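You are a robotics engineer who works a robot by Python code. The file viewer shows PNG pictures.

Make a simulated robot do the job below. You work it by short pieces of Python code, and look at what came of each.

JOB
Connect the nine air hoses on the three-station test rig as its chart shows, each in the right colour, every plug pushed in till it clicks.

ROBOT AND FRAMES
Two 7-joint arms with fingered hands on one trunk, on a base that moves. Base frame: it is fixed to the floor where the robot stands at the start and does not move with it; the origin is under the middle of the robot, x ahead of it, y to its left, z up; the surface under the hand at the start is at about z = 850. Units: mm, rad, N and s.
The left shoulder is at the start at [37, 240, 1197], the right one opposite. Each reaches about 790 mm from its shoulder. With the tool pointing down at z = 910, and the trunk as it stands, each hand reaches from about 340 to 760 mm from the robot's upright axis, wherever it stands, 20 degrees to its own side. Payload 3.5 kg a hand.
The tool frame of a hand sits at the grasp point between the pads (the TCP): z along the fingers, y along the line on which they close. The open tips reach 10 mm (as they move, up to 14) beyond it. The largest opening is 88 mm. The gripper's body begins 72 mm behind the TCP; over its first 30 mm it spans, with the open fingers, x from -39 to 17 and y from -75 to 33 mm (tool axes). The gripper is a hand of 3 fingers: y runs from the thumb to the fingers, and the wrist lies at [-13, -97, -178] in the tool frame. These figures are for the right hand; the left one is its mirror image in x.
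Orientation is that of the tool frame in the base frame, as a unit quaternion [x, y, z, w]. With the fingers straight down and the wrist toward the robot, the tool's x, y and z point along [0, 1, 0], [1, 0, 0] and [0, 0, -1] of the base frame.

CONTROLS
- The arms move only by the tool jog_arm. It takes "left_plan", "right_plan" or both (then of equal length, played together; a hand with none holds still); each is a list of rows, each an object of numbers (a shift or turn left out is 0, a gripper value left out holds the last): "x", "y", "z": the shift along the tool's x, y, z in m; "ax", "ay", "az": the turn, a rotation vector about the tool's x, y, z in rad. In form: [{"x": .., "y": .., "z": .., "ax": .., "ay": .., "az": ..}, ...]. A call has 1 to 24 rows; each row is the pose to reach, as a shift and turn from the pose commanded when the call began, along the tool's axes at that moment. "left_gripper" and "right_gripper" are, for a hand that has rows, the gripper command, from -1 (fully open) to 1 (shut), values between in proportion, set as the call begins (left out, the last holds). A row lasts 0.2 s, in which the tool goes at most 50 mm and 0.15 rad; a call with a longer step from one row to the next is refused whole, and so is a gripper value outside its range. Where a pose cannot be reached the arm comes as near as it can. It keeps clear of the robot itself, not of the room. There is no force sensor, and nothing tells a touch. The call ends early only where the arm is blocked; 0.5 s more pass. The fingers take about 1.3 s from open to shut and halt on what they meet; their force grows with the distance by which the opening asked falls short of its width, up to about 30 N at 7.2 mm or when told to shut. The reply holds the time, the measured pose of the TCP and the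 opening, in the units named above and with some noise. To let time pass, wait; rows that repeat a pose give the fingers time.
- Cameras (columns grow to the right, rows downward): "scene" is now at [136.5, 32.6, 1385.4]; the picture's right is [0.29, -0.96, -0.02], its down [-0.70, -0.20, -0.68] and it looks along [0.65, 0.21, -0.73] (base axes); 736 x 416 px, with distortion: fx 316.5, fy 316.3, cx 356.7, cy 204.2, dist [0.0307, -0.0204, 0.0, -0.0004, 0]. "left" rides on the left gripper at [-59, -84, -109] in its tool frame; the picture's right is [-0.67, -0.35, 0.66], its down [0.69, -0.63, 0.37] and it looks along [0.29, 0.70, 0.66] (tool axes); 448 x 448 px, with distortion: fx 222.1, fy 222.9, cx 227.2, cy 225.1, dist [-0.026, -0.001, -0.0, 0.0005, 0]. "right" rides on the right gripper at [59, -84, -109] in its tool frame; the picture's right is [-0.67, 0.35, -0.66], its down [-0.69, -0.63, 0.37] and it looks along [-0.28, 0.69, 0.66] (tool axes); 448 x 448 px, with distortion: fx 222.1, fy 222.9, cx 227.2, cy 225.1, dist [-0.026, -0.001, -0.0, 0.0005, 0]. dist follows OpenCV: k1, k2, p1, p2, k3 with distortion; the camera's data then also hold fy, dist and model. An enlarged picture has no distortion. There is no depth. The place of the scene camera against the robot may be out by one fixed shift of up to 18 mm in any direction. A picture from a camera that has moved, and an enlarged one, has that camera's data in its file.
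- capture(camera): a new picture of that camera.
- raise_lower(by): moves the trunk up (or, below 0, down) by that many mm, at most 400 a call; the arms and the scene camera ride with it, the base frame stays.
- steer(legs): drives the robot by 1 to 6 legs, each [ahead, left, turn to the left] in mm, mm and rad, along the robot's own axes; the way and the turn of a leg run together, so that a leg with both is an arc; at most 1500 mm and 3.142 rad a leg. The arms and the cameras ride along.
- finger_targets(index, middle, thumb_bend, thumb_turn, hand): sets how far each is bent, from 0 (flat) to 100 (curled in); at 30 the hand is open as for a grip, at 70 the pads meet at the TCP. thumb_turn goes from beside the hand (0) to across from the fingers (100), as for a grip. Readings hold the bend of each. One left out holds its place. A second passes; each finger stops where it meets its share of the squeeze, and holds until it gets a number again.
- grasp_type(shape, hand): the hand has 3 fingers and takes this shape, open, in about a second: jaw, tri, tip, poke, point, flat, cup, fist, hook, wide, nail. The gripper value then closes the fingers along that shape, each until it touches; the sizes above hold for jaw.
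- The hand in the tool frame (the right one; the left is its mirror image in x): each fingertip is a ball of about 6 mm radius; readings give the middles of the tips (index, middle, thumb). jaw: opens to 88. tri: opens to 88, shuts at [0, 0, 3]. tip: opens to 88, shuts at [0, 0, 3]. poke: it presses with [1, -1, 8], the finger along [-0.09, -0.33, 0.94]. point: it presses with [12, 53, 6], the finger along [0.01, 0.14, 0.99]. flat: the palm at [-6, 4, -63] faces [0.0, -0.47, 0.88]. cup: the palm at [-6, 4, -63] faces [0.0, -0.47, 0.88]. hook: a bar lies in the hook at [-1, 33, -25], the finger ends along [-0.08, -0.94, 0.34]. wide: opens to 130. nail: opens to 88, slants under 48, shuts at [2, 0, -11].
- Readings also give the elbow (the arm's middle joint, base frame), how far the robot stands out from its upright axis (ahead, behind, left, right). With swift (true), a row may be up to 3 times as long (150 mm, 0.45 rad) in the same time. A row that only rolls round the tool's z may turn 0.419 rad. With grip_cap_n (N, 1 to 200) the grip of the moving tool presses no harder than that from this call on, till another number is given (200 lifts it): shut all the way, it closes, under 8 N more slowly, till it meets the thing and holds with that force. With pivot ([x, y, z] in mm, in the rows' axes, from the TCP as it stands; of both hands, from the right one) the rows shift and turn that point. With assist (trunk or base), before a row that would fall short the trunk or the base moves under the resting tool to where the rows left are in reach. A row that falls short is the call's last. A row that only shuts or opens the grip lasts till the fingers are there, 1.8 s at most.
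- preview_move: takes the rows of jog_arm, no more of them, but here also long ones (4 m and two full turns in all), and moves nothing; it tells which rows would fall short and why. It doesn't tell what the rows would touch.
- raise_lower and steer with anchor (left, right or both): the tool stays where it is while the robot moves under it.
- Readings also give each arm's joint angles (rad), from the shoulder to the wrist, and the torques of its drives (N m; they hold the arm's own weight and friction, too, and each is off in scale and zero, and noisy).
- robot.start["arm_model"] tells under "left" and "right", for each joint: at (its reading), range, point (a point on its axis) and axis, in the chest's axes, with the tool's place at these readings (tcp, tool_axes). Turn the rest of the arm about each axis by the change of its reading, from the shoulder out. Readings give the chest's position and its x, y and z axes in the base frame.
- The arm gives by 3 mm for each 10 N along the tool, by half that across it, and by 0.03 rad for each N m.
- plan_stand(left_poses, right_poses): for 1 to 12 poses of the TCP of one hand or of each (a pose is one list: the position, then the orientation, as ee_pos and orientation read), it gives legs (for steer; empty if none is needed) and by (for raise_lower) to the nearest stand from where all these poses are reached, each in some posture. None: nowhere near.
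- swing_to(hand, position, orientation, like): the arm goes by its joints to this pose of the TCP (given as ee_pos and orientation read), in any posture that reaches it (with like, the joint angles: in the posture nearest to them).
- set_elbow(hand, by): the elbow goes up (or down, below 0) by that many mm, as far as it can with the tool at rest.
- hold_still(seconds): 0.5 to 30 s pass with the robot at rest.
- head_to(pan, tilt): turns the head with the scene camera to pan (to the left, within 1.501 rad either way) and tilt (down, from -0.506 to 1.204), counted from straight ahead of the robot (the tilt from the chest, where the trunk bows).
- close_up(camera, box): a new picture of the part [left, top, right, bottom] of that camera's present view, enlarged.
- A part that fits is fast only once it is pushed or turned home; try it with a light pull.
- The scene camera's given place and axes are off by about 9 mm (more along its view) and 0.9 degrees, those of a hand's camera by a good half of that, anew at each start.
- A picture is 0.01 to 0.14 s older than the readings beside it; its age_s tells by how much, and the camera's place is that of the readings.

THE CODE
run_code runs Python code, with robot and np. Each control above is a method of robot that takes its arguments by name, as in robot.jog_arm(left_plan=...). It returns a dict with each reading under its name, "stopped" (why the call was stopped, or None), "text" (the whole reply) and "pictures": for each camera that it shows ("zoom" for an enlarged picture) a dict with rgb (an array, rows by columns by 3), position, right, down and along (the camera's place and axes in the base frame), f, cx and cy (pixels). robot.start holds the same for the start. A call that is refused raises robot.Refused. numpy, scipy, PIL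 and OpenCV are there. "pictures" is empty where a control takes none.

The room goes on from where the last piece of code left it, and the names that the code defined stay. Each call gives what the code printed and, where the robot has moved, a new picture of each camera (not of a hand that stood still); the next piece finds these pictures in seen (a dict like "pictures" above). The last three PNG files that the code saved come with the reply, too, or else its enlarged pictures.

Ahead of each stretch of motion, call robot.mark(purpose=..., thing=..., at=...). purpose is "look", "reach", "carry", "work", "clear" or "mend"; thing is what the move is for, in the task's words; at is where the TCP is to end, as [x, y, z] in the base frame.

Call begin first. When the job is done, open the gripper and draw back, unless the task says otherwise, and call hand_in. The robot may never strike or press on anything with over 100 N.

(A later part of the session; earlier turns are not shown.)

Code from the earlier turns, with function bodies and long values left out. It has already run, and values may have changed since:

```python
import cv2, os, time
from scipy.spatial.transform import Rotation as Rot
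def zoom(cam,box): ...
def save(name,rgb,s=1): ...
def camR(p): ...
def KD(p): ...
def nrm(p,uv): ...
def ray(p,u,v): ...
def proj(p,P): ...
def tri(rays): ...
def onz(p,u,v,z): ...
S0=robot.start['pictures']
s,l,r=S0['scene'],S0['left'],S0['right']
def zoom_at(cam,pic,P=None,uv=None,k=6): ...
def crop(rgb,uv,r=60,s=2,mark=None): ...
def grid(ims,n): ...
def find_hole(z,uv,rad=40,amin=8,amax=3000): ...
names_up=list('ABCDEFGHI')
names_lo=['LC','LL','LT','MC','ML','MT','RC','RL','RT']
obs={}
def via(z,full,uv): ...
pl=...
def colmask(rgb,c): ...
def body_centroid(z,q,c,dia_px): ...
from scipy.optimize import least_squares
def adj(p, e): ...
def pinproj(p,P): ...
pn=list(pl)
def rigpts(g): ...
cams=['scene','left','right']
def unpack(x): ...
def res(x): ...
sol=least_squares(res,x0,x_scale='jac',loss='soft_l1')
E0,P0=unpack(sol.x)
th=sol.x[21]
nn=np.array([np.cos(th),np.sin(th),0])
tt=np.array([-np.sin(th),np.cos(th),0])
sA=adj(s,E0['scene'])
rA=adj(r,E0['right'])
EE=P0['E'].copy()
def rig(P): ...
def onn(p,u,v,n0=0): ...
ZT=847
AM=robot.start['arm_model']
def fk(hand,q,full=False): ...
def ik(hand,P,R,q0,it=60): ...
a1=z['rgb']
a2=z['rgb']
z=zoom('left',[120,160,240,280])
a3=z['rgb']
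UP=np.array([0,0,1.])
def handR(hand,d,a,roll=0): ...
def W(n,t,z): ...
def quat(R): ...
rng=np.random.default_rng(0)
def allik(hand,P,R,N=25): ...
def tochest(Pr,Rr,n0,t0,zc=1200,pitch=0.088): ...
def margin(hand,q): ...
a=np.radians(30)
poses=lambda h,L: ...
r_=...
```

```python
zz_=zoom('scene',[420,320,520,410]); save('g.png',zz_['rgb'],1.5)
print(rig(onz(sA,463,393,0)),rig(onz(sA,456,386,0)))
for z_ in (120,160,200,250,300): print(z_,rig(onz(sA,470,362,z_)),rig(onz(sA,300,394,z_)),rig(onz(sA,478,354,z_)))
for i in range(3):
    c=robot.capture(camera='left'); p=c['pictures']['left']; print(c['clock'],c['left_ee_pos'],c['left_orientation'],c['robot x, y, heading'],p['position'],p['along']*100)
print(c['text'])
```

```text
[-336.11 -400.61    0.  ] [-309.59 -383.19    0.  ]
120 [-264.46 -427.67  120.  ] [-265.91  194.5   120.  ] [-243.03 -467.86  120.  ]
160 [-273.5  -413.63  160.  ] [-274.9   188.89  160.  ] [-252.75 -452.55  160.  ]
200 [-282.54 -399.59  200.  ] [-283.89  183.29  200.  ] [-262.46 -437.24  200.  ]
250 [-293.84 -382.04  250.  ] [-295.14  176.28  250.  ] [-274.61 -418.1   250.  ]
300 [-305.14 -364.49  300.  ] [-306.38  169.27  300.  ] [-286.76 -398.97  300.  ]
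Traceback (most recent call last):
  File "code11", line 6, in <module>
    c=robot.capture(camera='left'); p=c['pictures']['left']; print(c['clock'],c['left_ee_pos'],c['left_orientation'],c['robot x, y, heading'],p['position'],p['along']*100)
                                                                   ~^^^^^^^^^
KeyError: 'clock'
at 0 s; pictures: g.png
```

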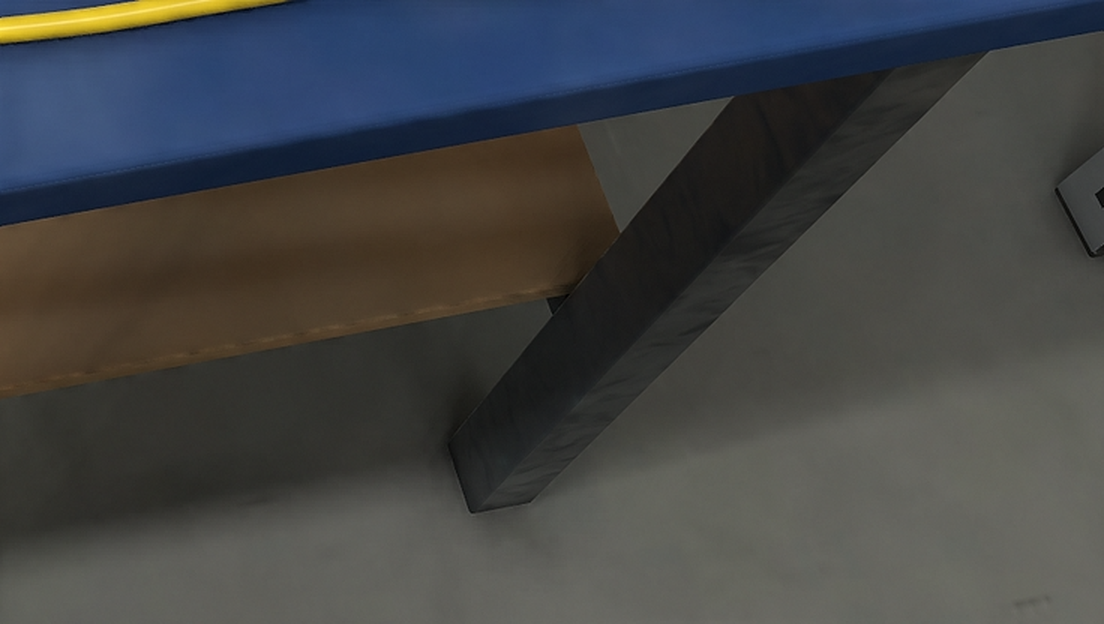

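```python
def leg_to(state,Pxy,heading):
    x,y,h=state['robot x, y, heading']; dth=heading-h
    d=Rot.from_euler('z',-(h+dth/2)).apply([Pxy[0]-x,Pxy[1]-y,0])/np.sinc(dth/2/np.pi)
    return [float(d[0]),float(d[1]),float(dth)]
robot.mark(purpose='reach',thing='the air hoses before the test rig',at=[float(v) for v in W(-256,0,1360)])
lg=leg_to(robot.start,W(-600,0,0),th); print(lg)
r1=robot.steer(legs=[lg]); print(r1['text'])
r2=robot.head_to(pan=0.0,tilt=0.76); print(r2['text'])
```

```text
[93.06113329856723, -20.034053237857083, 0.4482362660485598]
clock: 1.9
left_ee_pos: [202.9, 436.8, 1369.0]
left_orientation: [0.535, 0.845, 0.0, 0.0]
left_width: 87.3
left_shape: jaw
left_bend: [30.0, 30.0, 30.0, 97.0]
left_fingertips: [[-4.9, 49.0, 1.1], [8.3, 50.0, 3.4], [-0.1, -49.7, 1.7]]
left_joint angles: [0.063, 1.979, 1.105, 1.847, 2.852, -2.337, 1.536]
left_joint torques: [3.06, 8.82, 2.49, -3.32, -0.18, 0.03, 0.07]
left_elbow: [-71.1, 482.3, 1340.8]
right_ee_pos: [407.2, 139.8, 1360.1]
right_orientation: [0.533, 0.846, 0.001, 0.001]
right_width: 87.7
right_shape: jaw
right_bend: [30.0, 30.0, 30.0, 97.0]
right_fingertips: [[4.6, 49.2, 2.8], [-8.6, 50.1, 2.4], [-0.1, -49.7, 0.4]]
right_joint angles: [2.69, 0.909, -1.539, 1.761, 2.587, -1.864, 1.991]
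right_joint torques: [7.07, 2.44, 2.96, -4.4, -0.41, 0.04, 0.0]
right_elbow: [391.1, -192.8, 1492.0]
trunk travel left (down, up): [-275.0, 179.0]
robot x, y, heading: [92.8, 2.6, 0.442]
stands out: [405.0, 249.0, 579.0, 356.0]
chest position: [90.7, 0.2, 1199.2]
chest axes: [[0.8992, 0.4289, -0.0866], [-0.4306, 0.9025, -0.0012], [0.0776, 0.0383, 0.9962]]
head pan, tilt: [0.295, 0.735]
clock: 3.0
left_ee_pos: [204.7, 438.4, 1367.9]
left_orientation: [0.535, 0.845, -0.001, 0.0]
left_width: 87.3
left_shape: jaw
left_bend: [30.0, 30.0, 30.0, 97.0]
left_fingertips: [[-4.9, 49.0, 1.1], [8.3, 50.0, 3.4], [-0.1, -49.7, 1.7]]
left_joint angles: [0.061, 1.979, 1.105, 1.845, 2.85, -2.335, 1.534]
left_joint torques: [3.78, 7.89, 2.76, -2.93, -0.1, 0.02, 0.05]
left_elbow: [-70.2, 481.7, 1337.7]
right_ee_pos: [407.6, 140.1, 1359.8]
right_orientation: [0.535, 0.845, -0.001, 0.0]
right_width: 87.7
right_shape: jaw
right_bend: [30.0, 30.0, 30.0, 97.0]
right_fingertips: [[4.6, 49.2, 2.8], [-8.6, 50.1, 2.4], [-0.1, -49.7, 0.4]]
right_joint angles: [2.688, 0.909, -1.541, 1.761, 2.587, -1.864, 1.99]
right_joint torques: [8.01, 2.96, 3.05, -4.03, -0.34, -0.01, 0.04]
right_elbow: [391.1, -192.8, 1492.0]
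trunk travel left (down, up): [-275.0, 179.0]
robot x, y, heading: [92.6, 2.6, 0.442]
stands out: [407.0, 249.0, 579.0, 356.0]
chest position: [90.0, 1.9, 1198.1]
chest axes: [[0.8993, 0.4283, -0.0881], [-0.4301, 0.9028, -0.0013], [0.079, 0.039, 0.9961]]
head pan, tilt: [-0.002, 0.759]
at 3 s; pictures: scene, right, left
```

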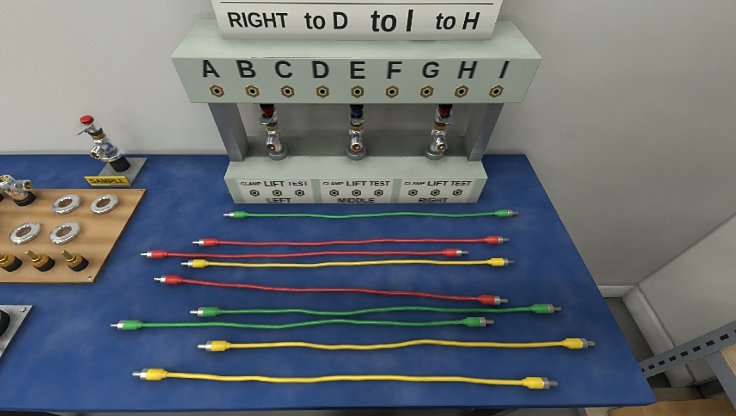

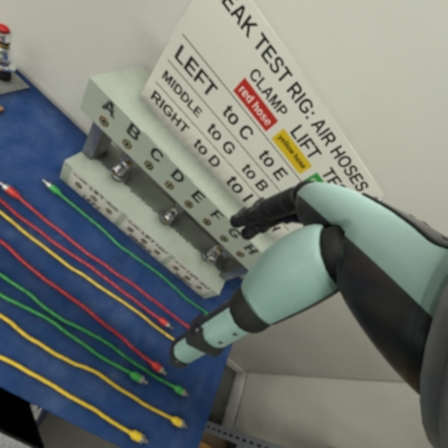

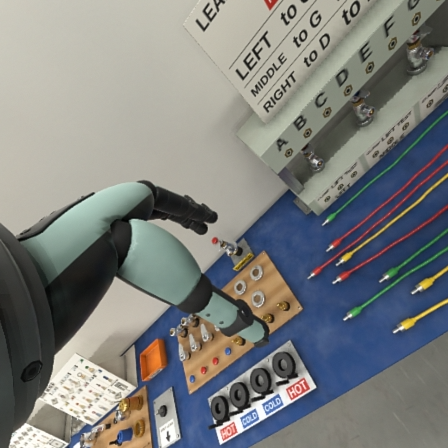

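```python
for k,p in seen.items(): print(k,p['position'],p['right']*100,p['along']*100,p['age_s'])
for i in range(3):
    c=robot.capture(camera='left'); p=c['pictures']['left']; print(p['position'],p['right']*100,p['along']*100,p['age_s'])
print(c['text'],c.keys())
print(open('now.json').read()[:600])
```

```text
scene [ 219.2   62.3 1382.8] [ 42.87 -90.34   0.14] [ 59.86  28.29 -74.94] 0.031
right [ 306.9  157.8 1468.7] [ 60.41 -45.34  65.54] [ 74.81   3.93 -66.23] 0.04
left [ 154.8  348.8 1477.2] [ -2.73 -75.55 -65.46] [ 50.41  55.51 -66.16] 0.023
[ 154.8  348.8 1477.2] [ -2.73 -75.55 -65.46] [ 50.41  55.51 -66.16] 0.023
[ 154.8  348.8 1477.2] [ -2.73 -75.55 -65.46] [ 50.41  55.51 -66.16] 0.023
[ 154.8  348.8 1477.2] [ -2.73 -75.55 -65.46] [ 50.41  55.51 -66.16] 0.023
taken dict_keys(['stopped', 'text', 'taken', 'pictures'])
{"scene": "pics/116_scene", "right": "pics/116_right", "left": "pics/116_left"}
at 3 s; pictures: none, as the robot has not moved
```

```python
def lite(z): return {k:v for k,v in z.items() if k!='rgb'}
DB=[]  # dict(cam,shot,name,pic,uv)
for (c,n),(z,uv,q) in obs.items():
    if uv is not None: DB.append(dict(cam=c,shot=0,name=n,pic=lite(z),uv=np.array(uv)))
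CE={c:E0[c].copy() for c in cams}; PT={k:v.copy() for k,v in P0.items()}
def inview(full,P,m=12):
    Q=(P-full['position'])@camR(full)
    if Q[2]<40 or np.hypot(Q[0],Q[1])/Q[2]>1.6: return False
    u=proj(full,P); H,W_=full['rgb'].shape[:2]
    return m<u[0]<W_-m and m<u[1]<H-m
def zoomP(cam,P,k=6,full=None):
    full=seen[cam] if full is None else full
    return zoom_at(cam,full,uv=proj(adj(full,CE[cam]),P),k=k)
def sight(shot,cam,names,full=None,rad=25):
    full=seen[cam] if full is None else full; out=[]
    for n in names:
        P=PT[n]
        if not inview(adj(full,CE[cam]),P): continue
        z=zoomP(cam,P,full=full); za=adj(z,CE[cam]); q=pinproj(za,P)
        sc=z['f']/((P-za['position'])@za['along'])
        if n in pl: uv=body_centroid(z,q,n[0],15*sc); r=sc*22
        else:
            h=find_hole(z,q,rad=max(rad,4*sc),amin=6*sc*sc,amax=110*sc*sc); uv=None if h is None else h[1]; r=sc*16
        im=crop(z['rgb'],q,r,55/r,uv); cv2.putText(im,'%d %s%s'%(len(out),cam[0],n),(2,12),0,0.42,(255,255,0))
        out.append((dict(cam=cam,shot=shot,name=n,pic=lite(z),uv=uv),im))
    return out
new=[]
for cam in cams: new+=sight(1,cam,names_up+names_lo+pn)
save('g.png',grid([i for _,i in new],13))
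```

```text
at 3 s; pictures: g.png
```

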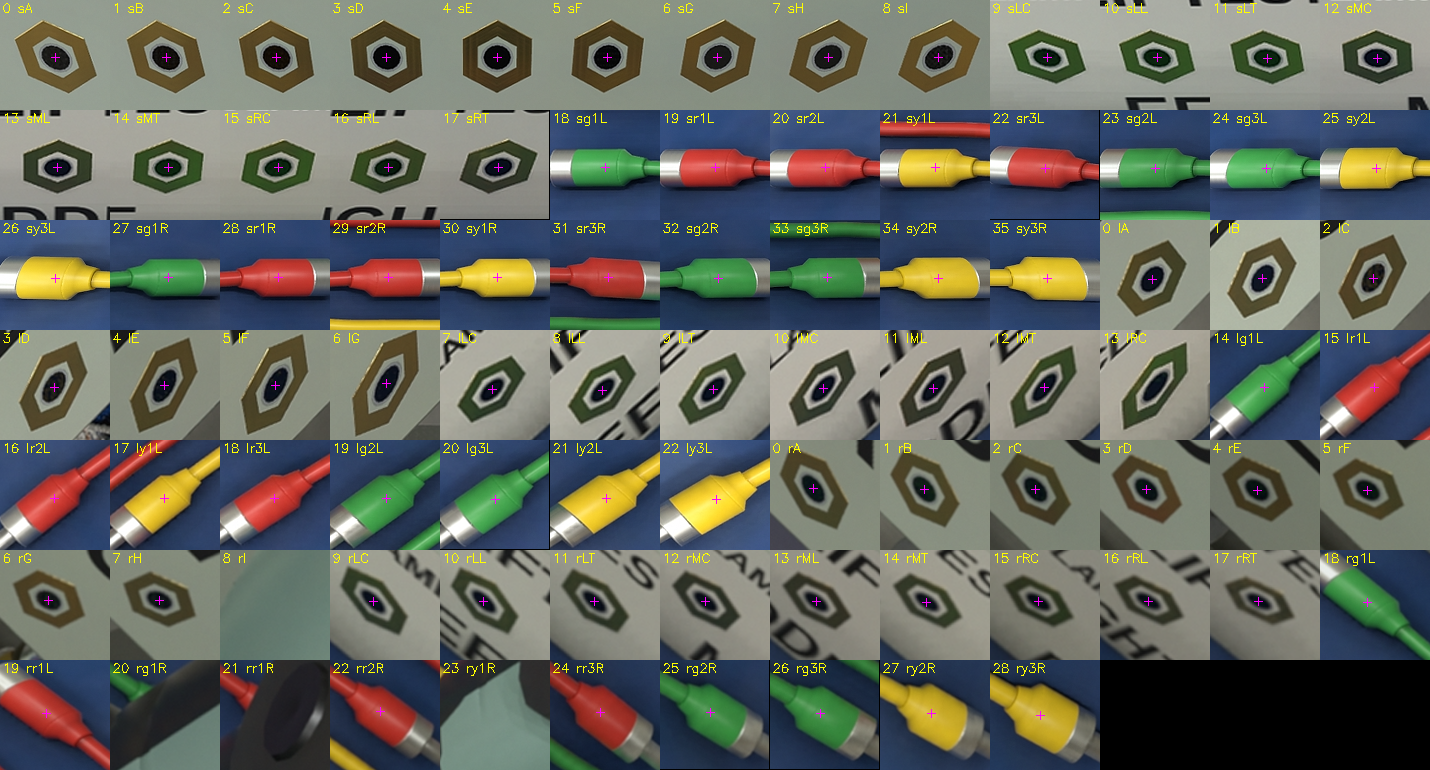

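```python
DB+=[d for d,_ in new if d['uv'] is not None]
def BA(sn=0.3,sr=0.0006,fixdims=False,verbose=True,extra=None):
    shots=sorted({(d['cam'],d['shot']) for d in DB}); si={k:i for i,k in enumerate(shots)}
    grp={k:[d for d in DB if (d['cam'],d['shot'])==k] for k in shots}
    G={}
    for k,ds in grp.items():
        G[k]=(ds[0]['pic'],[d['name'] for d in ds],np.array([[(d['uv'][0]-d['pic']['cx'])/d['pic']['f'],(d['uv'][1]-d['pic']['cy'])/d['pic']['f']] for d in ds]),
              np.array([d['pic']['f']/(2.0 if d['name'] in pl else 0.4) for d in ds]))
    N0=29+2*len(pn)
    def f(x):
        E,P=unpack(x); out=[]
        for k in shots:
            pic,nm,xy,w=G[k]; e=x[N0+6*si[k]:N0+6*si[k]+6]
            p=adj(pic,E[k[0]]+e); Q=(np.array([P[n] for n in nm])-p['position'])@camR(p)
            out.append(((Q[:,:2]/Q[:,2:]-xy)*w[:,None]).ravel()); out.append(e[:3]/sn); out.append(e[3:]/sr)
        for c in cams:
            k=1 if c=='scene' else 0.55
            out.append(E[c][:3]/((9 if c=='scene' else 6)*k)); out.append(E[c][3:]/(0.009*k))
        if fixdims: out.append((x[[22,23,24,26,27]]-[55,0,0,170,48])/0.02)
        return np.concatenate(out)
    x0=np.r_[XB[:N0],np.zeros(6*len(shots))]
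    so=least_squares(f,x0,x_scale='jac',loss='soft_l1',f_scale=2)
    cov=np.linalg.inv(so.jac.T@so.jac); sd=np.sqrt(np.diag(cov))
    E,P=unpack(so.x)
    if verbose:
        print('rms',np.sqrt(np.mean(so.fun**2)),'cost',so.cost)
        for i,c in enumerate(cams): print(c,E[c][:3],np.degrees(E[c][3:]),'+-',sd[6*i:6*i+3],np.degrees(sd[6*i+3:6*i+6]))
        print(so.x[18:29],np.degrees(so.x[21]),'+-',sd[18:29])
        for k in shots: e=so.x[N0+6*si[k]:N0+6*si[k]+6]; print(k,e[:3],np.degrees(e[3:]))
    return so.x,E,P
XB=sol.x.copy()
x1,E1,P1=BA(sn=0.02,sr=0.00005)
x1,E1,P1=BA(sn=0.5,sr=0.001)
x1,E1,P1=BA(sn=0.5,sr=0.001,fixdims=True)
```

```text
rms 1.0702234077840536 cost 160.15357677949993
scene [ -2.4    2.35 -17.91] [-0.74  1.03  0.66] +- [0.73 2.22 2.02] [0.04 0.08 0.09]
left [  2.21  -5.65 -15.47] [0.6  0.08 0.85] +- [2.13 1.03 1.96] [0.08 0.06 0.08]
right [ 9.93  2.86 -3.33] [0.18 0.48 1.29] +- [2.05 1.51 1.84] [0.08 0.06 0.08]
[ 630.53  246.49 1129.23    0.43   55.16    0.33    0.06  892.76  170.44   48.13  865.53] 24.814099159220955 +- [1.34 1.23 2.84 0.   0.13 0.31 0.08 2.88 0.4  0.12 2.9 ]
('left', 0) [ 0.   -0.03 -0.02] [ 0.02  0.   -0.  ]
('left', 1) [-0.    0.03  0.02] [-0.02 -0.    0.  ]
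('right', 0) [-0.02 -0.02 -0.01] [ 0.   -0.01  0.  ]
('right', 1) [0.02 0.02 0.01] [-0.    0.01 -0.  ]
('scene', 0) [ 0.01 -0.   -0.01] [ 0.  0. -0.]
('scene', 1) [-0.01  0.    0.01] [-0. -0.  0.]
rms 0.46022881658775366 cost 39.427752358653514
scene [-4.86  3.5  -8.81] [-0.95  0.39 -0.08] +- [2.15 2.17 2.53] [0.11 0.14 0.16]
left [ 5.99 -0.63 -8.79] [-0.13 -0.04  0.19] +- [2.27 1.53 2.41] [0.15 0.13 0.14]
right [ 1.77 -0.64  3.49] [ 0.59 -0.01  0.55] +- [2.5  1.7  2.76] [0.16 0.1  0.15]
[ 625.87  256.36 1122.39    0.45   54.65   -1.21    0.08  888.83  168.63   47.62  862.69] 25.777397035863416 +- [5.14 2.3  4.31 0.   0.49 0.55 0.08 6.03 1.52 0.43 6.22]
('left', 0) [-0.06  0.08 -0.75] [ 0.03 -0.04 -0.  ]
('left', 1) [ 0.16 -0.1   0.54] [-0.03  0.03  0.01]
('right', 0) [-0.11 -0.32  0.03] [ 0.04 -0.02 -0.03]
('right', 1) [0.15 0.3  0.04] [-0.02  0.02  0.05]
('scene', 0) [ 0.39  0.18 -0.13] [ 0.01  0.02 -0.  ]
('scene', 1) [-0.41 -0.16  0.1 ] [-0.02 -0.02  0.  ]
rms 0.47628286055134655 cost 42.550939086917914
scene [-4.1   3.46 -8.33] [-0.85  0.4  -0.07] +- [1.27 2.18 2.48] [0.06 0.14 0.16]
left [ 5.67 -0.59 -8.88] [-0.07 -0.22  0.18] +- [2.13 1.52 2.26] [0.14 0.09 0.14]
right [ 2.43 -0.69  4.17] [0.7  0.1  0.62] +- [2.05 1.71 2.28] [0.15 0.09 0.14]
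[ 629.97  257.21 1121.21    0.45   55.01   -0.      0.    885.31  170.     48.    858.8 ] 25.774504885407403 +- [1.25 2.29 2.95 0.   0.02 0.02 0.02 2.96 0.02 0.02 2.98]
('left', 0) [-0.01  0.01 -0.64] [ 0.01 -0.04  0.02]
('left', 1) [ 0.11 -0.03  0.46] [-0.02  0.03 -0.02]
('right', 0) [-0.18 -0.3   0.03] [ 0.03 -0.04 -0.02]
('right', 1) [0.23 0.28 0.05] [-0.01  0.04  0.03]
('scene', 0) [ 0.35  0.26 -0.28] [-0.    0.01  0.  ]
('scene', 1) [-0.37 -0.25  0.25] [-0.   -0.01 -0.  ]
at 3 s; pictures: none, as the robot has not moved
```

```python
XB=x1; CE={c:E1[c].copy() for c in cams}; PT={k:v.copy() for k,v in P1.items()}
th=XB[21]; nn=np.array([np.cos(th),np.sin(th),0]); tt=np.array([-np.sin(th),np.cos(th),0]); EE=PT['E'].copy()
def rectify(za,O,ex,ey,xr,yr,s=10):
    xs=np.arange(xr[0],xr[1],1/s); ys=np.arange(yr[0],yr[1],1/s)
    G=O+xs[None,:,None]*ex+ys[:,None,None]*ey
    uv=pinproj(za,G).astype(np.float32)
    return cv2.remap(np.ascontiguousarray(za['rgb']),uv[...,0],uv[...,1],cv2.INTER_CUBIC)
ims=[]
for n,d in (('y3R',-tt),('g3R',-tt),('y2L',tt)):
    z=zoomP('scene',PT[n]); za=adj(z,CE['scene']); v=PT[n]-za['position']; v/=np.linalg.norm(v)
    ey=np.cross(d,v); ey/=np.linalg.norm(ey)
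    im=rectify(za,PT[n],d,ey,(-30,45),(-12,12),14)
    for k in range(-30,45,5): cv2.line(im,((k+30)*14,0),((k+30)*14,14 if k%10 else 30),(255,255,255),1); cv2.putText(im,str(k),((k+30)*14+2,40),0,0.4,(255,255,255))
    for k in range(-12,12,2): cv2.line(im,(0,(k+12)*14),(20,(k+12)*14),(255,255,255),1)
    print(n,'angle from square',np.degrees(np.arcsin(v@d)))
    ims.append(im)
save('g.png',grid(ims,1))
def toolpose(st,h): return np.array(st[h+'_ee_pos']),Rot.from_quat(st[h+'_orientation']).as_matrix()
ims=[]
CAMT={'right':dict(position=np.array([59,-84,-109.]),right=np.array([-0.67,0.35,-0.66]),down=np.array([-0.69,-0.63,0.37]),along=np.array([-0.28,0.69,0.66])),
      'left':dict(position=np.array([-59,-84,-109.]),right=np.array([-0.67,-0.35,0.66]),down=np.array([0.69,-0.63,0.37]),along=np.array([0.29,0.70,0.66]))}
for h in ('right','left'):
    for st,p in ((robot.start,S0[h]),(r2,seen[h])):
        T,R=toolpose(st,h); print(h,(p['position']-T)@R,(R.T@camR(p)).T.ravel().round(3)*100)
    tips=T+np.array(r2[h+'_fingertips'])@R.T
    for P in (tips[:2].mean(0),tips[2]):
        z=zoomP(h,P); za=adj(z,CE[h]); im=z['rgb'].copy()
        for tp in tips:
            u=pinproj(za,tp); rr=6*za['f']/((tp-za['position'])@za['along']); cv2.circle(im,(int(u[0]),int(u[1])),int(rr),(255,0,255),1)
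        ims.append(im)
save('h.png',grid(ims,2))
```

```text
y3R angle from square 26.15339311492747
g3R angle from square 19.257929873603416
y2L angle from square 20.743023814851316
right [  59.   -84.7 -109. ] [-67.   34.8 -65.6 -68.5 -63.1  36.5 -28.7  69.4  66.1]
right [  58.95  -83.64 -108.82] [-66.9  35.1 -65.5 -68.7 -62.8  36.5 -28.4  69.4  66.1]
left [ -57.24  -82.83 -108.5 ] [-66.9 -34.9  65.6  68.7 -62.9  36.6  28.4  69.5  66. ]
left [ -59.77  -83.61 -109.1 ] [-67.1 -34.7  65.6  68.4 -63.1  36.6  28.7  69.4  66. ]
at 3 s; pictures: g.png, h.png
```

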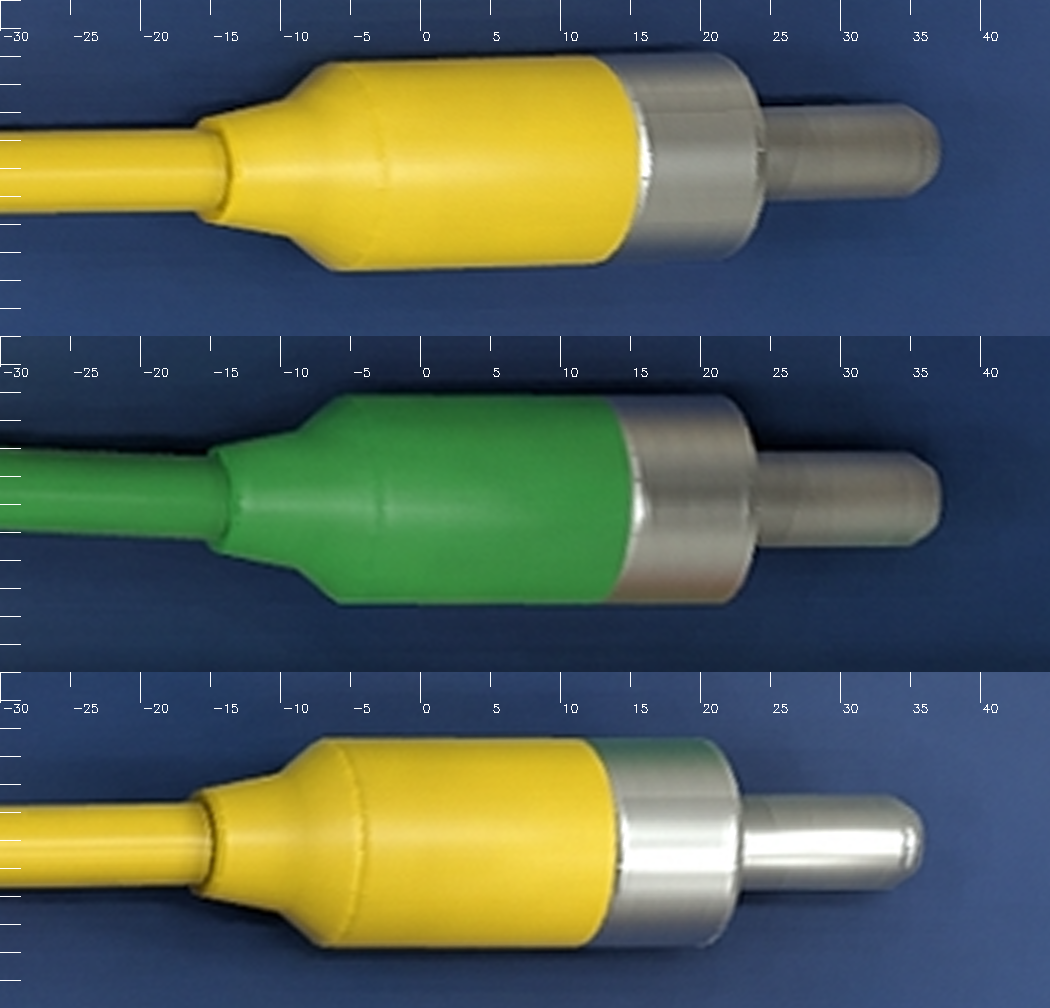

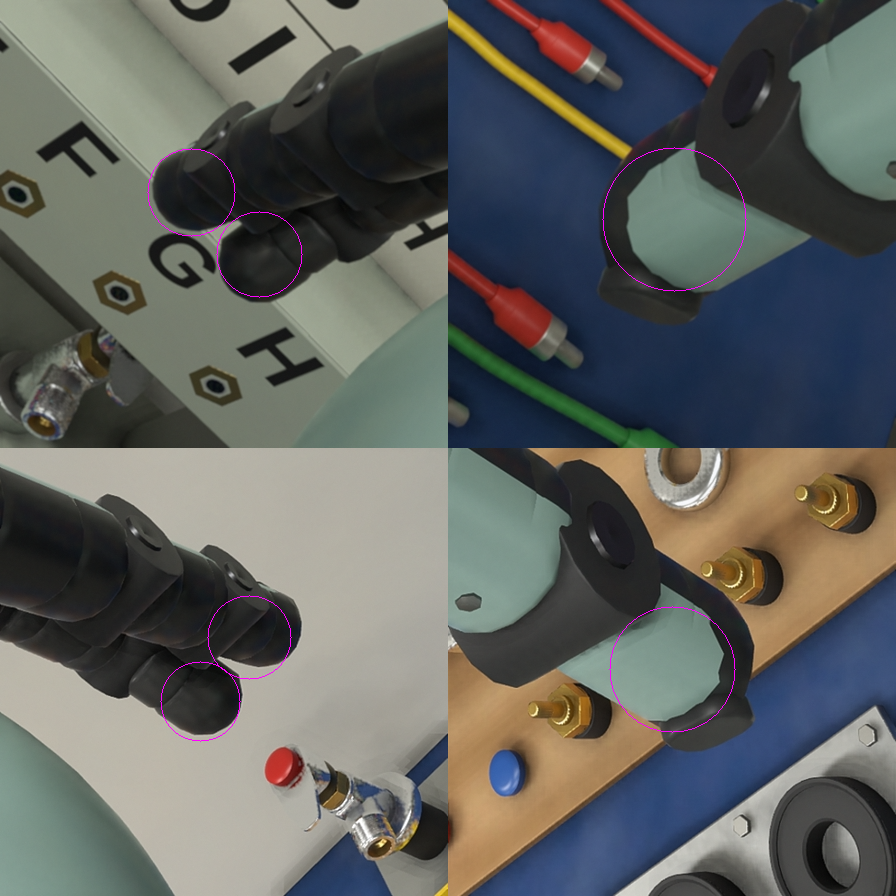

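```python
for n in PT: print(n,rig(PT[n]),end='; ')
print()
def chestpose(st): return np.array(st['chest position']),np.array(st['chest axes']).T
def ikW(hand,P,R,q0,st):
    c,C=chestpose(st); return ik(hand,C.T@(P-c),C.T@R,q0)
def fkW(hand,q,st):
    c,C=chestpose(st); T,R,pts,axs=fk(hand,q,True); return C@T+c,C@R,pts@C.T+c
A=np.radians(23)
mir=np.array([1,1,-1,1,-1,-1,-1])
qR0=np.array([0.5,0.6,-0.45,1.9,0.5,-1.7,0.8])
pre={}
for h,sg in (('left',1),('right',-1)):
    P=W(-190,270 if h=='left' else -310,1020); R=handR(h,sg*tt,A)
    q,ok=ikW(h,P,R,qR0*(mir if h=='left' else 1),r2); print(h,q,ok,'elbow',rig(fkW(h,q,r2)[2][3]))
    pre[h]=(P,R,q)
    qa=np.array(r2[h+'_joint angles'])
    for u in np.linspace(0,1,11):
        T,_,pts=fkW(h,qa+(q-qa)*u,r2); print('  ',rig(T).round(0),'wrist',rig(pts[5]).round(0),'elbow',rig(pts[3]).round(0))
```

```text
A [  -0.    220.04 1121.21]; B [   0.    165.03 1121.21]; C [  -0.    110.02 1121.21]; D [   0.     55.01 1121.21]; E [   0.      0.   1121.21]; F [  -0.    -55.01 1121.21]; G [   0.   -110.02 1121.21]; H [  -0.   -165.03 1121.21]; I [   0.   -220.04 1121.21]; LC [ -0.   218.   885.31]; LL [ -0.   170.   885.31]; LT [ -0.   122.   885.31]; MC [ -0.    48.   885.31]; ML [ -0.     0.   885.31]; MT [ -0.   -48.   885.31]; RC [  -0.   -121.99  885.31]; RL [  -0.   -169.99  885.31]; RT [  -0.   -218.    885.31]; g1L [-37.91 246.02 858.8 ]; r1L [-107.19  288.02  858.8 ]; r2L [-133.8   376.98  858.8 ]; y1L [-154.79  293.8   858.8 ]; r3L [-188.05  330.84  858.8 ]; g2L [-247.57  245.99  858.8 ]; g3L [-268.06  367.65  858.8 ]; y2L [-302.36  216.22  858.8 ]; y3L [-341.65  299.54  858.8 ]; g1R [ -36.41 -311.43  858.8 ]; r1R [-104.97 -269.34  858.8 ]; r2R [-133.88 -180.29  858.8 ]; y1R [-154.97 -263.48  858.8 ]; r3R [-229.33 -224.63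  858.8 ]; g2R [-245.96 -311.22  858.8 ]; g3R [-268.11 -189.33  858.8 ]; y2R [-302.71 -340.88  858.8 ]; y3R [-357.84 -257.06  858.8 ]; 
left [ 1.67  1.37 -1.67  2.46 -2.83  1.83 -2.3 ] False elbow [-360.04  471.99 1287.52]
   [-307.  347. 1369.] wrist [-404.  361. 1547.] elbow [-533.  509. 1338.]
   [-231.  385. 1369.] wrist [-373.  373. 1513.] elbow [-530.  518. 1320.]
   [-163.  419. 1390.] wrist [-343.  380. 1475.] elbow [-521.  525. 1302.]
   [-115.  420. 1427.] wrist [-313.  378. 1435.] elbow [-507.  529. 1286.]
   [ -94.  364. 1455.] wrist [-287.  365. 1393.] elbow [-489.  530. 1271.]
   [-103.  260. 1439.] wrist [-267.  343. 1353.] elbow [-467.  528. 1261.]
   [-141.  152. 1357.] wrist [-254.  314. 1314.] elbow [-444.  523. 1256.]
   [-189.   96. 1227.] wrist [-251.  282. 1278.] elbow [-420.  514. 1255.]
   [-220.  118. 1097.] wrist [-256.  252. 1245.] elbow [-397.  502. 1261.]
   [-217.  192. 1022.] wrist [-269.  228. 1215.] elbow [-377.  488. 1271.]
   [-194.  270. 1018.] wrist [-287.  212. 1189.] elbow [-360.  472. 1288.]
right [ 0.48  0.78 -0.15  2.41  1.64 -2.83  1.68] True elbow [-419.17 -433.56 1009.31]
   [-254.  -10. 1360.] wrist [-350.  -22. 1538.] elbow [-411. -299. 1491.]
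   [-231.  -23. 1314.] wrist [-320.  -23. 1496.] elbow [-363. -305. 1457.]
   [-212.  -36. 1272.] wrist [-296.  -31. 1457.] elbow [-323. -314. 1415.]
   [-195.  -50. 1234.] wrist [-278.  -45. 1420.] elbow [-292. -327. 1365.]
   [-181.  -66. 1200.] wrist [-265.  -64. 1384.] elbow [-273. -341. 1310.]
   [-168.  -87. 1167.] wrist [-255.  -88. 1350.] elbow [-267. -358. 1252.]
   [-158. -114. 1136.] wrist [-250. -117. 1317.] elbow [-273. -375. 1193.]
   [-152. -149. 1106.] wrist [-249. -149. 1284.] elbow [-292. -392. 1137.]
   [-153. -194. 1075.] wrist [-254. -183. 1251.] elbow [-324. -408. 1086.]
   [-164. -248. 1046.] wrist [-267. -218. 1218.] elbow [-367. -422. 1043.]
   [-190. -310. 1020.] wrist [-287. -252. 1189.] elbow [-419. -434. 1009.]
at 3 s; pictures: none, as the robot has not moved
```

```python
def bestik(hand,P,R,N=14,seed=None):
    sg=mir if hand=='left' else np.ones(7); out=[]
    for q3 in np.linspace(-1.6,0.5,N//2):
        for q5 in (0.4,1.6):
            q0=np.array([0.6-0.5*q3*(q3<0),0.7,q3,1.7,q5,-1.6,0.3])*sg
            q,ok=ik(hand,P,R,q0,it=40)
            if ok and (q*sg)[5]<0: out.append(q)
    if not out: return None,-1
    q=max(out,key=lambda q:margin(hand,q)); return q,margin(hand,q)
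for n0,zc in ((-600,1200),(-600,1290),(-680,1200),(-760,1200)):
    print('stand',n0,zc)
    for n in ('g1R','r1R','r2R','y1R','r3R','g2R','g3R','y2R','y3R','g1L','r2L','g3L','y2L','y3L'):
        h='right' if n[-1]=='R' else 'left'; Pr=rig(PT[n]); s_=n+' '
        for dz in (4,70):
            P,R=tochest(Pr+[0,0,dz],handR(h,(0,-1 if h=='right' else 1,0),A),n0,0,zc)
            q,m=bestik(h,P,R); s_+=' | %.2f %s'%(m,'' if q is None else q.round(1))
        print(s_)
```

```text
stand -600 1200
g1R  | 0.91 [ 0.6  0.6 -0.4  1.6  0.6 -1.7  0.9] | 0.81 [ 0.6  0.5 -0.2  1.7  0.7 -1.9  0.8]
r1R  | 0.63 [ 0.3  0.3 -0.2  1.9  0.4 -1.9  0.7] | 0.52 [ 0.4  0.1 -0.   2.   0.4 -2.1  0.6]
r2R  | 0.59 [ 0.4  0.2 -0.4  1.9  0.4 -2.1  1. ] | 0.48 [ 0.5  0.1 -0.3  2.   0.5 -2.3  1. ]
y1R  | 0.45 [ 0.2  0.  -0.1  2.1  0.2 -1.8  0.5] | 0.33 [ 0.3  0.  -0.   2.2  0.4 -2.1  0.5]
r3R  | 0.24 [-0.  -0.  -0.3  2.3  0.1 -1.9  0.6] | 0.10 [ 0.1 -0.1 -0.2  2.4  0.2 -2.2  0.6]
g2R  | 0.15 [-0.1  0.  -0.   2.4  0.3 -1.8  0.3] | -1.00 
g3R  | 0.17 [-0.1 -0.  -0.5  2.3 -0.  -1.9  0.7] | 0.04 [ 0.  -0.1 -0.5  2.5  0.1 -2.3  0.7]
y2R  | -1.00  | -1.00 
y3R  | -1.00  | -1.00 
g1L  | 0.24 [ 0.5 -0.2  0.2  1.6  2.2  1.6  2.5] | 0.36 [ 0.6 -0.   0.1  1.7  2.1  1.9  2.4]
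r2L  | 0.18 [ 0.4 -0.2  0.6  2.   2.4  1.6  2. ] | 0.32 [ 0.4 -0.1  0.5  2.1  2.3  1.9  1.9]
g3L  | 0.03 [-0.  -0.4  0.5  2.4  2.5  1.6  1.8] | -1.00 
y2L  | 0.04 [ 0.   0.5 -0.7  2.5  1.9  2.3  2.8] | -1.00 
y3L  | -1.00  | -1.00 
stand -600 1290
g1R  | 1.13 [ 0.8  0.8 -1.1  1.4  0.6 -1.3  1.3] | 0.96 [ 0.6  0.6 -0.5  1.6  0.6 -1.6  0.9]
r1R  | 0.85 [ 0.3  0.4 -0.5  1.7  0.3 -1.6  0.9] | 0.68 [ 0.3  0.3 -0.2  1.8  0.3 -1.8  0.7]
r2R  | 0.80 [ 0.5  0.4 -0.8  1.7  0.4 -1.8  1.3] | 0.64 [ 0.4  0.3 -0.5  1.9  0.4 -2.   1.1]
y1R  | 0.67 [ 0.1  0.3 -0.3  1.8  0.2 -1.6  0.8] | 0.50 [ 0.2  0.2 -0.2  2.   0.3 -1.8  0.6]
r3R  | 0.48 [-0.1  0.1 -0.4  2.  -0.  -1.6  0.7] | 0.29 [-0.1 -0.  -0.3  2.2  0.  -1.8  0.6]
g2R  | 0.41 [-0.2  0.1 -0.1  2.1  0.1 -1.4  0.3] | 0.21 [-0.2  0.1 -0.   2.3  0.2 -1.7  0.3]
g3R  | 0.42 [-0.2  0.1 -0.5  2.1 -0.2 -1.6  0.8] | 0.23 [-0.2 -0.  -0.5  2.3 -0.1 -1.8  0.6]
y2R  | 0.29 [-0.4  0.1 -0.   2.2  0.1 -1.3  0.2] | 0.08 [-0.4  0.3 -0.   2.4  0.3 -1.6  0.5]
y3R  | 0.20 [-0.6 -0.  -0.3  2.3 -0.2 -1.2  0.4] | -1.00 
g1L  | 0.11 [ 0.5 -0.3  0.4  1.4  2.2  1.1  2.6] | 0.18 [ 0.5 -0.2  0.3  1.5  2.2  1.4  2.5]
r2L  | 0.09 [ 0.4 -0.3  0.7  1.7  2.6  1.2  2. ] | 0.16 [ 0.4 -0.2  0.6  1.9  2.4  1.5  2. ]
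g3L  | 0.03 [-0.1 -0.4  0.5  2.1  2.7  1.2  2. ] | 0.03 [-0.1 -0.4  0.5  2.3  2.6  1.5  1.9]
y2L  | 0.16 [-0.5 -0.2 -0.3  2.2  2.2  1.2  2.7] | 0.11 [-0.2  0.3 -0.5  2.4  2.   1.9  2.8]
y3L  | 0.03 [-0.6 -0.4  0.1  2.3  2.6  1.   2.3] | -1.00 
stand -680 1200
g1R  | 1.14 [ 1.2  0.8 -1.4  1.2  1.  -1.2  1.2] | 1.21 [ 1.2  0.9 -1.1  1.3  1.  -1.4  1.1]
r1R  | 0.96 [ 0.7  0.6 -0.6  1.6  0.7 -1.7  1.1] | 0.86 [ 0.7  0.5 -0.3  1.7  0.7 -1.9  0.9]
r2R  | 0.90 [ 0.8  0.5 -0.8  1.6  0.8 -1.9  1.4] | 0.78 [ 1.   0.7 -1.   1.7  1.1 -2.   1.6]
y1R  | 0.75 [ 0.5  0.4 -0.3  1.8  0.5 -1.8  0.9] | 0.64 [ 0.5  0.3 -0.2  1.9  0.6 -2.1  0.9]
r3R  | 0.49 [ 0.2  0.1 -0.3  2.   0.2 -1.9  0.7] | 0.37 [ 0.3  0.  -0.2  2.1  0.4 -2.2  0.7]
g2R  | 0.40 [ 0.1  0.1  0.   2.1  0.3 -1.8  0.4] | 0.28 [ 0.3  0.3 -0.   2.2  0.6 -2.2  0.7]
g3R  | 0.40 [ 0.2  0.  -0.4  2.1  0.2 -2.   0.8] | 0.28 [ 0.2 -0.1 -0.3  2.2  0.2 -2.2  0.7]
y2R  | 0.23 [-0.   0.4 -0.1  2.3  0.5 -1.8  0.7] | 0.10 [ 0.1  0.5 -0.   2.4  0.8 -2.2  0.8]
y3R  | 0.08 [-0.2  0.  -0.2  2.4  0.1 -1.8  0.5] | -1.00 
g1L  | 0.26 [ 0.8 -0.1  0.4  1.2  2.2  1.3  2.6] | 0.31 [ 0.9 -0.1  0.3  1.3  2.1  1.6  2.5]
r2L  | 0.23 [ 0.6 -0.2  0.7  1.6  2.3  1.4  2. ] | 0.32 [ 0.7 -0.1  0.6  1.8  2.3  1.7  2. ]
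g3L  | 0.09 [ 0.2 -0.3  0.5  2.2  2.4  1.6  1.9] | 0.23 [ 0.3 -0.1  0.4  2.3  2.2  2.   1.8]
y2L  | 0.26 [ 0.   0.  -0.3  2.3  2.   1.9  2.5] | 0.12 [ 0.3  0.5 -0.5  2.4  1.8  2.7  2.4]
y3L  | 0.11 [-0.2 -0.3  0.1  2.4  2.3  1.6  2.2] | -1.00 
stand -760 1200
g1R  | -1.00  | 0.54 [ 1.4  0.6 -1.3  0.6  1.2 -1.   0.7]
r1R  | 1.06 [ 1.2  0.7 -1.4  1.1  1.  -1.2  1.2] | 1.18 [ 1.4  0.8 -1.4  1.2  1.1 -1.3  1.2]
r2R  | 0.99 [ 1.3  0.6 -1.4  1.2  1.  -1.4  1.5] | 1.08 [ 1.4  0.7 -1.4  1.3  1.2 -1.5  1.5]
y1R  | 1.11 [ 1.   0.8 -1.1  1.4  0.9 -1.5  1.3] | 1.01 [ 0.9  0.6 -0.6  1.5  0.8 -1.8  1.1]
r3R  | 0.79 [ 0.6  0.4 -0.5  1.7  0.5 -1.9  1.1] | 0.68 [ 0.6  0.4 -0.3  1.8  0.7 -2.2  1. ]
g2R  | 0.70 [ 0.4  0.4 -0.1  1.8  0.5 -1.8  0.7] | 0.59 [ 0.5  0.2  0.   1.9  0.5 -2.   0.6]
g3R  | 0.67 [ 0.5  0.3 -0.5  1.8  0.5 -2.   1.1] | 0.55 [ 0.5  0.2 -0.4  2.   0.6 -2.3  1.1]
y2R  | 0.49 [ 0.2  0.3  0.   2.   0.4 -1.8  0.5] | 0.38 [ 0.3  0.3  0.   2.1  0.7 -2.1  0.6]
y3R  | 0.31 [ 0.1  0.  -0.2  2.2  0.2 -1.9  0.5] | 0.18 [ 0.2 -0.  -0.1  2.3  0.3 -2.2  0.5]
g1L  | -1.00  | 0.24 [1.3 0.  0.6 0.6 2.1 1.2 2.8]
r2L  | 0.34 [ 0.9 -0.1  0.8  1.2  2.3  1.2  2.2] | 0.39 [ 0.9 -0.   0.7  1.4  2.3  1.5  2.1]
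g3L  | 0.22 [ 0.4 -0.2  0.5  1.9  2.4  1.6  2. ] | 0.29 [ 0.5 -0.1  0.5  2.   2.2  1.9  1.9]
y2L  | 0.37 [ 0.3  0.1 -0.3  2.   2.1  1.9  2.6] | 0.40 [ 0.4  0.3 -0.3  2.1  2.1  2.4  2.5]
y3L  | 0.33 [ 0.1 -0.1  0.1  2.2  2.3  1.7  2.3] | 0.23 [0.2 0.1 0.  2.3 2.1 2.2 2.2]
at 3 s; pictures: none, as the robot has not moved
```

```python
from scipy.interpolate import CubicSpline, PchipInterpolator
from scipy.spatial.transform import Slerp, RotationSpline
mir=np.ones(7)
HANDS=('left','right')
ST=r2
def avgpose(sts,h):
    return np.mean([toolpose(s_,h)[0] for s_ in sts],0),Rot.from_quat([s_[h+'_orientation'] for s_ in sts]).mean().as_matrix()
CMD={h:avgpose([r1,r2],h) for h in HANDS}
GR={'left':-1.0,'right':-1.0}
def dense(start,wps,M=400):
    Ps=np.array([start[0]]+[w[0] for w in wps]); Rs=Rot.from_matrix([start[1]]+[w[1] for w in wps])
    L=np.linalg.norm(np.diff(Ps,axis=0),axis=1); An=(Rs[1:]*Rs[:-1].inv()).magnitude()
    u=np.r_[0,np.cumsum(np.maximum(np.hypot(L,An*250),1e-3))]; uu=np.linspace(0,u[-1],M)
    loc=(Ps-Ps[0])@np.array([nn,tt,UP]).T
    P=PchipInterpolator(u,loc)(uu)@np.array([nn,tt,UP])+Ps[0]
    rv=(Rs*Rs[0].inv()).as_rotvec()
    R=Rot.from_rotvec(PchipInterpolator(u,rv)(uu))*Rs[0]
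    return P,R
def ease(N,flat=0.5):
    x=(np.arange(N)+0.5)/N; e=(1-flat)/2
    v=np.minimum(1,np.minimum(x,1-x)/e+0.12) if e>0 else np.ones(N)
    return np.cumsum(v)/v.sum()
def sample(start,wps,N,flat=0.5):
    P,R=dense(start,wps)
    c=np.r_[0,np.cumsum(np.maximum(np.linalg.norm(np.diff(P,axis=0),axis=1)/50,(R[1:]*R[:-1].inv()).magnitude()/0.15)+1e-12)]
    idx=np.interp(ease(N,flat)*c[-1],c,np.arange(len(c)))
    Pp=np.array([np.interp(idx,np.arange(len(c)),P[:,k]) for k in range(3)]).T
    Rr=Slerp(np.arange(len(c)),R)(np.clip(idx,0,len(c)-1))
    return Pp,Rr.as_matrix(),c[-1]
def torows(start,Pp,Rr):
    rows=[]
    for P,R in zip(Pp,Rr):
        d=start[1].T@(P-start[0])/1000; a_=Rot.from_matrix(start[1].T@R).as_rotvec()
        rows.append(dict(zip(('x','y','z','ax','ay','az'),[round(float(v),6) for v in (*d,*a_)])))
    return rows
def plan(W_,speed=0.7,N=None,flat=0.5):
    if N is None:
        c=max(sample(CMD[h],w,4)[2] for h,w in W_.items())
        N=int(min(24,max(2,np.ceil(c/speed/((1+flat)/2+0.05)))))
    return {h:sample(CMD[h],w,N,flat)[:2] for h,w in W_.items()}
def preview(W_,**k):
    pl_=plan(W_,**k); r_=robot.preview_move(**{h+'_plan':torows(CMD[h],*pl_[h]) for h in pl_})
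    print(len(next(iter(pl_.values()))[0]),'rows:',r_['text'].split('\nclock')[0][:700]); return r_
LOG=[]
def report(hs=HANDS):
    for h in hs:
        T,R=toolpose(ST,h); e=T-CMD[h][0]; ea=Rot.from_matrix(R@CMD[h][1].T).as_rotvec(); B=np.array([nn,tt,UP])
        print(h,'at',rig(T).round(1),'off',(B@e).round(1),np.degrees(B@ea).round(1),'w',ST[h+'_width'],'q',np.round(ST[h+'_joint angles'],2),'elbow',rig(np.array(ST[h+'_elbow'])).round(0))
def run(pl_,grip={},**kw):
    global ST
    args={h+'_plan':torows(CMD[h],*pl_[h]) for h in pl_}
    for h,g in grip.items(): args[h+'_gripper']=float(g); GR[h]=g
    ST=robot.jog_arm(**args,**kw); LOG.append({k:v for k,v in ST.items() if k!='pictures'})
    for k,p in ST['pictures'].items(): seen[k]=p
    if ST['stopped']:
        print('STOPPED',ST['stopped']); print(ST['text'][:500])
        for h in pl_: CMD[h]=toolpose(ST,h)
    else:
        for h in pl_: CMD[h]=(pl_[h][0][-1].copy(),pl_[h][1][-1].copy())
    report(list(pl_)); return not ST['stopped']
def go(W_,grip={},speed=0.7,N=None,flat=0.5,**kw): return run(plan(W_,speed,N,flat),grip,**kw)
def gw(w): return 1-2*w/88
def mark(p,thing,P): robot.mark(purpose=p,thing=thing,at=[round(float(v),1) for v in P])
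SG={'left':1,'right':-1}
Wp={h:[(PT['g1'+h[0].upper()]-nn*35+UP*65,handR(h,SG[h]*tt,A))] for h in HANDS}
pv=preview(Wp)
print(pv['text'])
for h in HANDS:
    P,R=tochest(rig(Wp[h][0][0]),handR(h,(0,SG[h],0),A),-600,0); print(bestik(h,P,R))
```

```text
21 rows: left hand would fall short: row 16, 17, 18, 19, 20, 21 (row 16: joint 1, 2 at its end (1 is at the shoulder); short by 7.0 mm and 0.0 rad; another posture of the arm reaches the last pose; with assist the robot looks for a place from which the rows are in reach)
left fingertips at the last pose, as now bent (base frame): [[504.0, 464.0, 922.0], [499.0, 477.0, 926.0], [413.0, 425.0, 924.0]]
right fingertips at the last pose, as now bent (base frame): [[743.0, -30.0, 921.0], [750.0, -42.0, 925.0], [656.0, -77.0, 924.0]]
left hand would fall short: row 16, 17, 18, 19, 20, 21 (row 16: joint 1, 2 at its end (1 is at the shoulder); short by 7.0 mm and 0.0 rad; another posture of the arm reaches the last pose; with assist the robot looks for a place from which the rows are in reach)
left fingertips at the last pose, as now bent (base frame): [[504.0, 464.0, 922.0], [499.0, 477.0, 926.0], [413.0, 425.0, 924.0]]
right fingertips at the last pose, as now bent (base frame): [[743.0, -30.0, 921.0], [750.0, -42.0, 925.0], [656.0, -77.0, 924.0]]
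(array([ 0.54,  0.3 , -0.22,  1.85,  0.57, -2.09,  0.87]), np.float64(0.6617871563958291))
(array([ 0.49,  0.32, -0.05,  1.85,  0.56, -1.98,  0.66]), np.float64(0.6586076315862481))
at 3 s; pictures: scene
```

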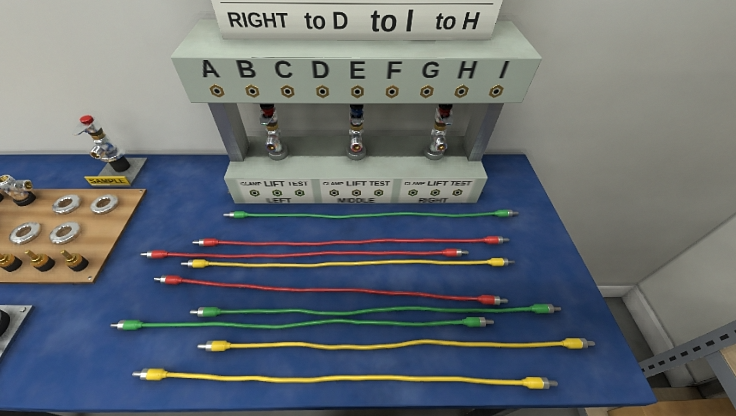

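```python
for h in HANDS:
    P=PT['g1'+h[0].upper()]-nn*70+UP*110; R=handR(h,SG[h]*tt,A)
    q,ok=ikW(h,P,R,np.array([0.6,0.7,-0.3,2.0,0.9,-2.2,1.0]),r2); print(h,q,ok)
    pre[h]=(P,R,q); qa=np.array(r2[h+'_joint angles'])
    for u in np.linspace(0,1,11):
        T,_,pts=fkW(h,qa+(q-qa)*u,r2); print('  ',rig(T).round(0),'wrist',rig(pts[5]).round(0),'elbow',rig(pts[3]).round(0))
```

```text
left [ 0.59  0.46 -0.31  2.06  0.97 -2.47  1.26] True
   [-307.  347. 1369.] wrist [-404.  361. 1547.] elbow [-533.  509. 1338.]
   [-279.  407. 1331.] wrist [-378.  410. 1508.] elbow [-530.  528. 1295.]
   [-255.  455. 1282.] wrist [-351.  447. 1460.] elbow [-522.  540. 1249.]
   [-233.  486. 1224.] wrist [-322.  470. 1406.] elbow [-511.  543. 1202.]
   [-212.  499. 1164.] wrist [-291.  475. 1349.] elbow [-495.  538. 1157.]
   [-191.  494. 1106.] wrist [-261.  463. 1293.] elbow [-476.  524. 1113.]
   [-170.  471. 1054.] wrist [-234.  432. 1242.] elbow [-455.  502. 1073.]
   [-149.  432. 1012.] wrist [-212.  387. 1199.] elbow [-434.  473. 1038.]
   [-131.  380.  982.] wrist [-198.  328. 1166.] elbow [-412.  436. 1008.]
   [-116.  317.  968.] wrist [-195.  260. 1146.] elbow [-393.  394.  986.]
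   [-108.  246.  969.] wrist [-205.  188. 1137.] elbow [-377.  347.  971.]
right [ 0.52  0.64 -0.21  2.06  1.   -2.24  1.09] True
   [-254.  -10. 1360.] wrist [-350.  -22. 1538.] elbow [-411. -299. 1491.]
   [-219.  -12. 1323.] wrist [-315.  -21. 1501.] elbow [-362. -301. 1458.]
   [-188.  -15. 1286.] wrist [-284.  -25. 1464.] elbow [-321. -306. 1416.]
   [-160.  -21. 1251.] wrist [-258.  -35. 1428.] elbow [-289. -314. 1366.]
   [-134.  -31. 1216.] wrist [-235.  -51. 1391.] elbow [-267. -325. 1310.]
   [-110.  -48. 1181.] wrist [-215.  -73. 1353.] elbow [-258. -338. 1251.]
   [ -89.  -76. 1145.] wrist [-199. -100. 1314.] elbow [-262. -351. 1190.]
   [ -74. -116. 1106.] wrist [-188. -132. 1273.] elbow [-279. -365. 1131.]
   [ -68. -170. 1063.] wrist [-184. -169. 1229.] elbow [-309. -378. 1076.]
   [ -77. -236. 1016.] wrist [-188. -210. 1183.] elbow [-351. -389. 1028.]
   [-106. -311.  969.] wrist [-203. -254. 1137.] elbow [-402. -398.  989.]
at 3 s; pictures: none, as the robot has not moved
```

```python
P,R,q=pre['left']
mark('reach','left plug of the first green hose',PT['g1L'])
ST=robot.swing_to(hand='left',position=[float(v) for v in P],orientation=quat(R),like=[float(v) for v in q])
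print(ST['stopped']); LOG.append(ST); CMD['left']=(P,R); report(['left'])
for c in cams: seen[c]=robot.capture(camera=c)['pictures'][c]
new=sight(2,'left',names_up+names_lo+pn)
save('g.png',grid([i for _,i in new],13))
Wp={h:[(PT['g1'+h[0].upper()]-nn*25+UP*45,handR(h,SG[h]*tt,A))] for h in HANDS}
Wp['right'].insert(0,pre['right'][:2])
pv=preview(Wp)
```

```text
None
left at [-108.   246.3  968.6] off [-0.1  0.3 -0.2] [ 0.1  0.3 -0.2] w 87.9 q [ 0.62  0.55 -0.38  2.08  1.07 -2.48  1.37] elbow [-373.  367.  988.]
23 rows: every row is in reach
left fingertips at the last pose, as now bent (base frame): [[512.0, 469.0, 900.0], [507.0, 482.0, 905.0], [421.0, 430.0, 903.0]]
right fingertips at the last pose, as now bent (base frame): [[752.0, -26.0, 901.0], [759.0, -37.0, 905.0], [665.0, -73.0, 904.0]]
at 6 s; pictures: scene, left, g.png
```

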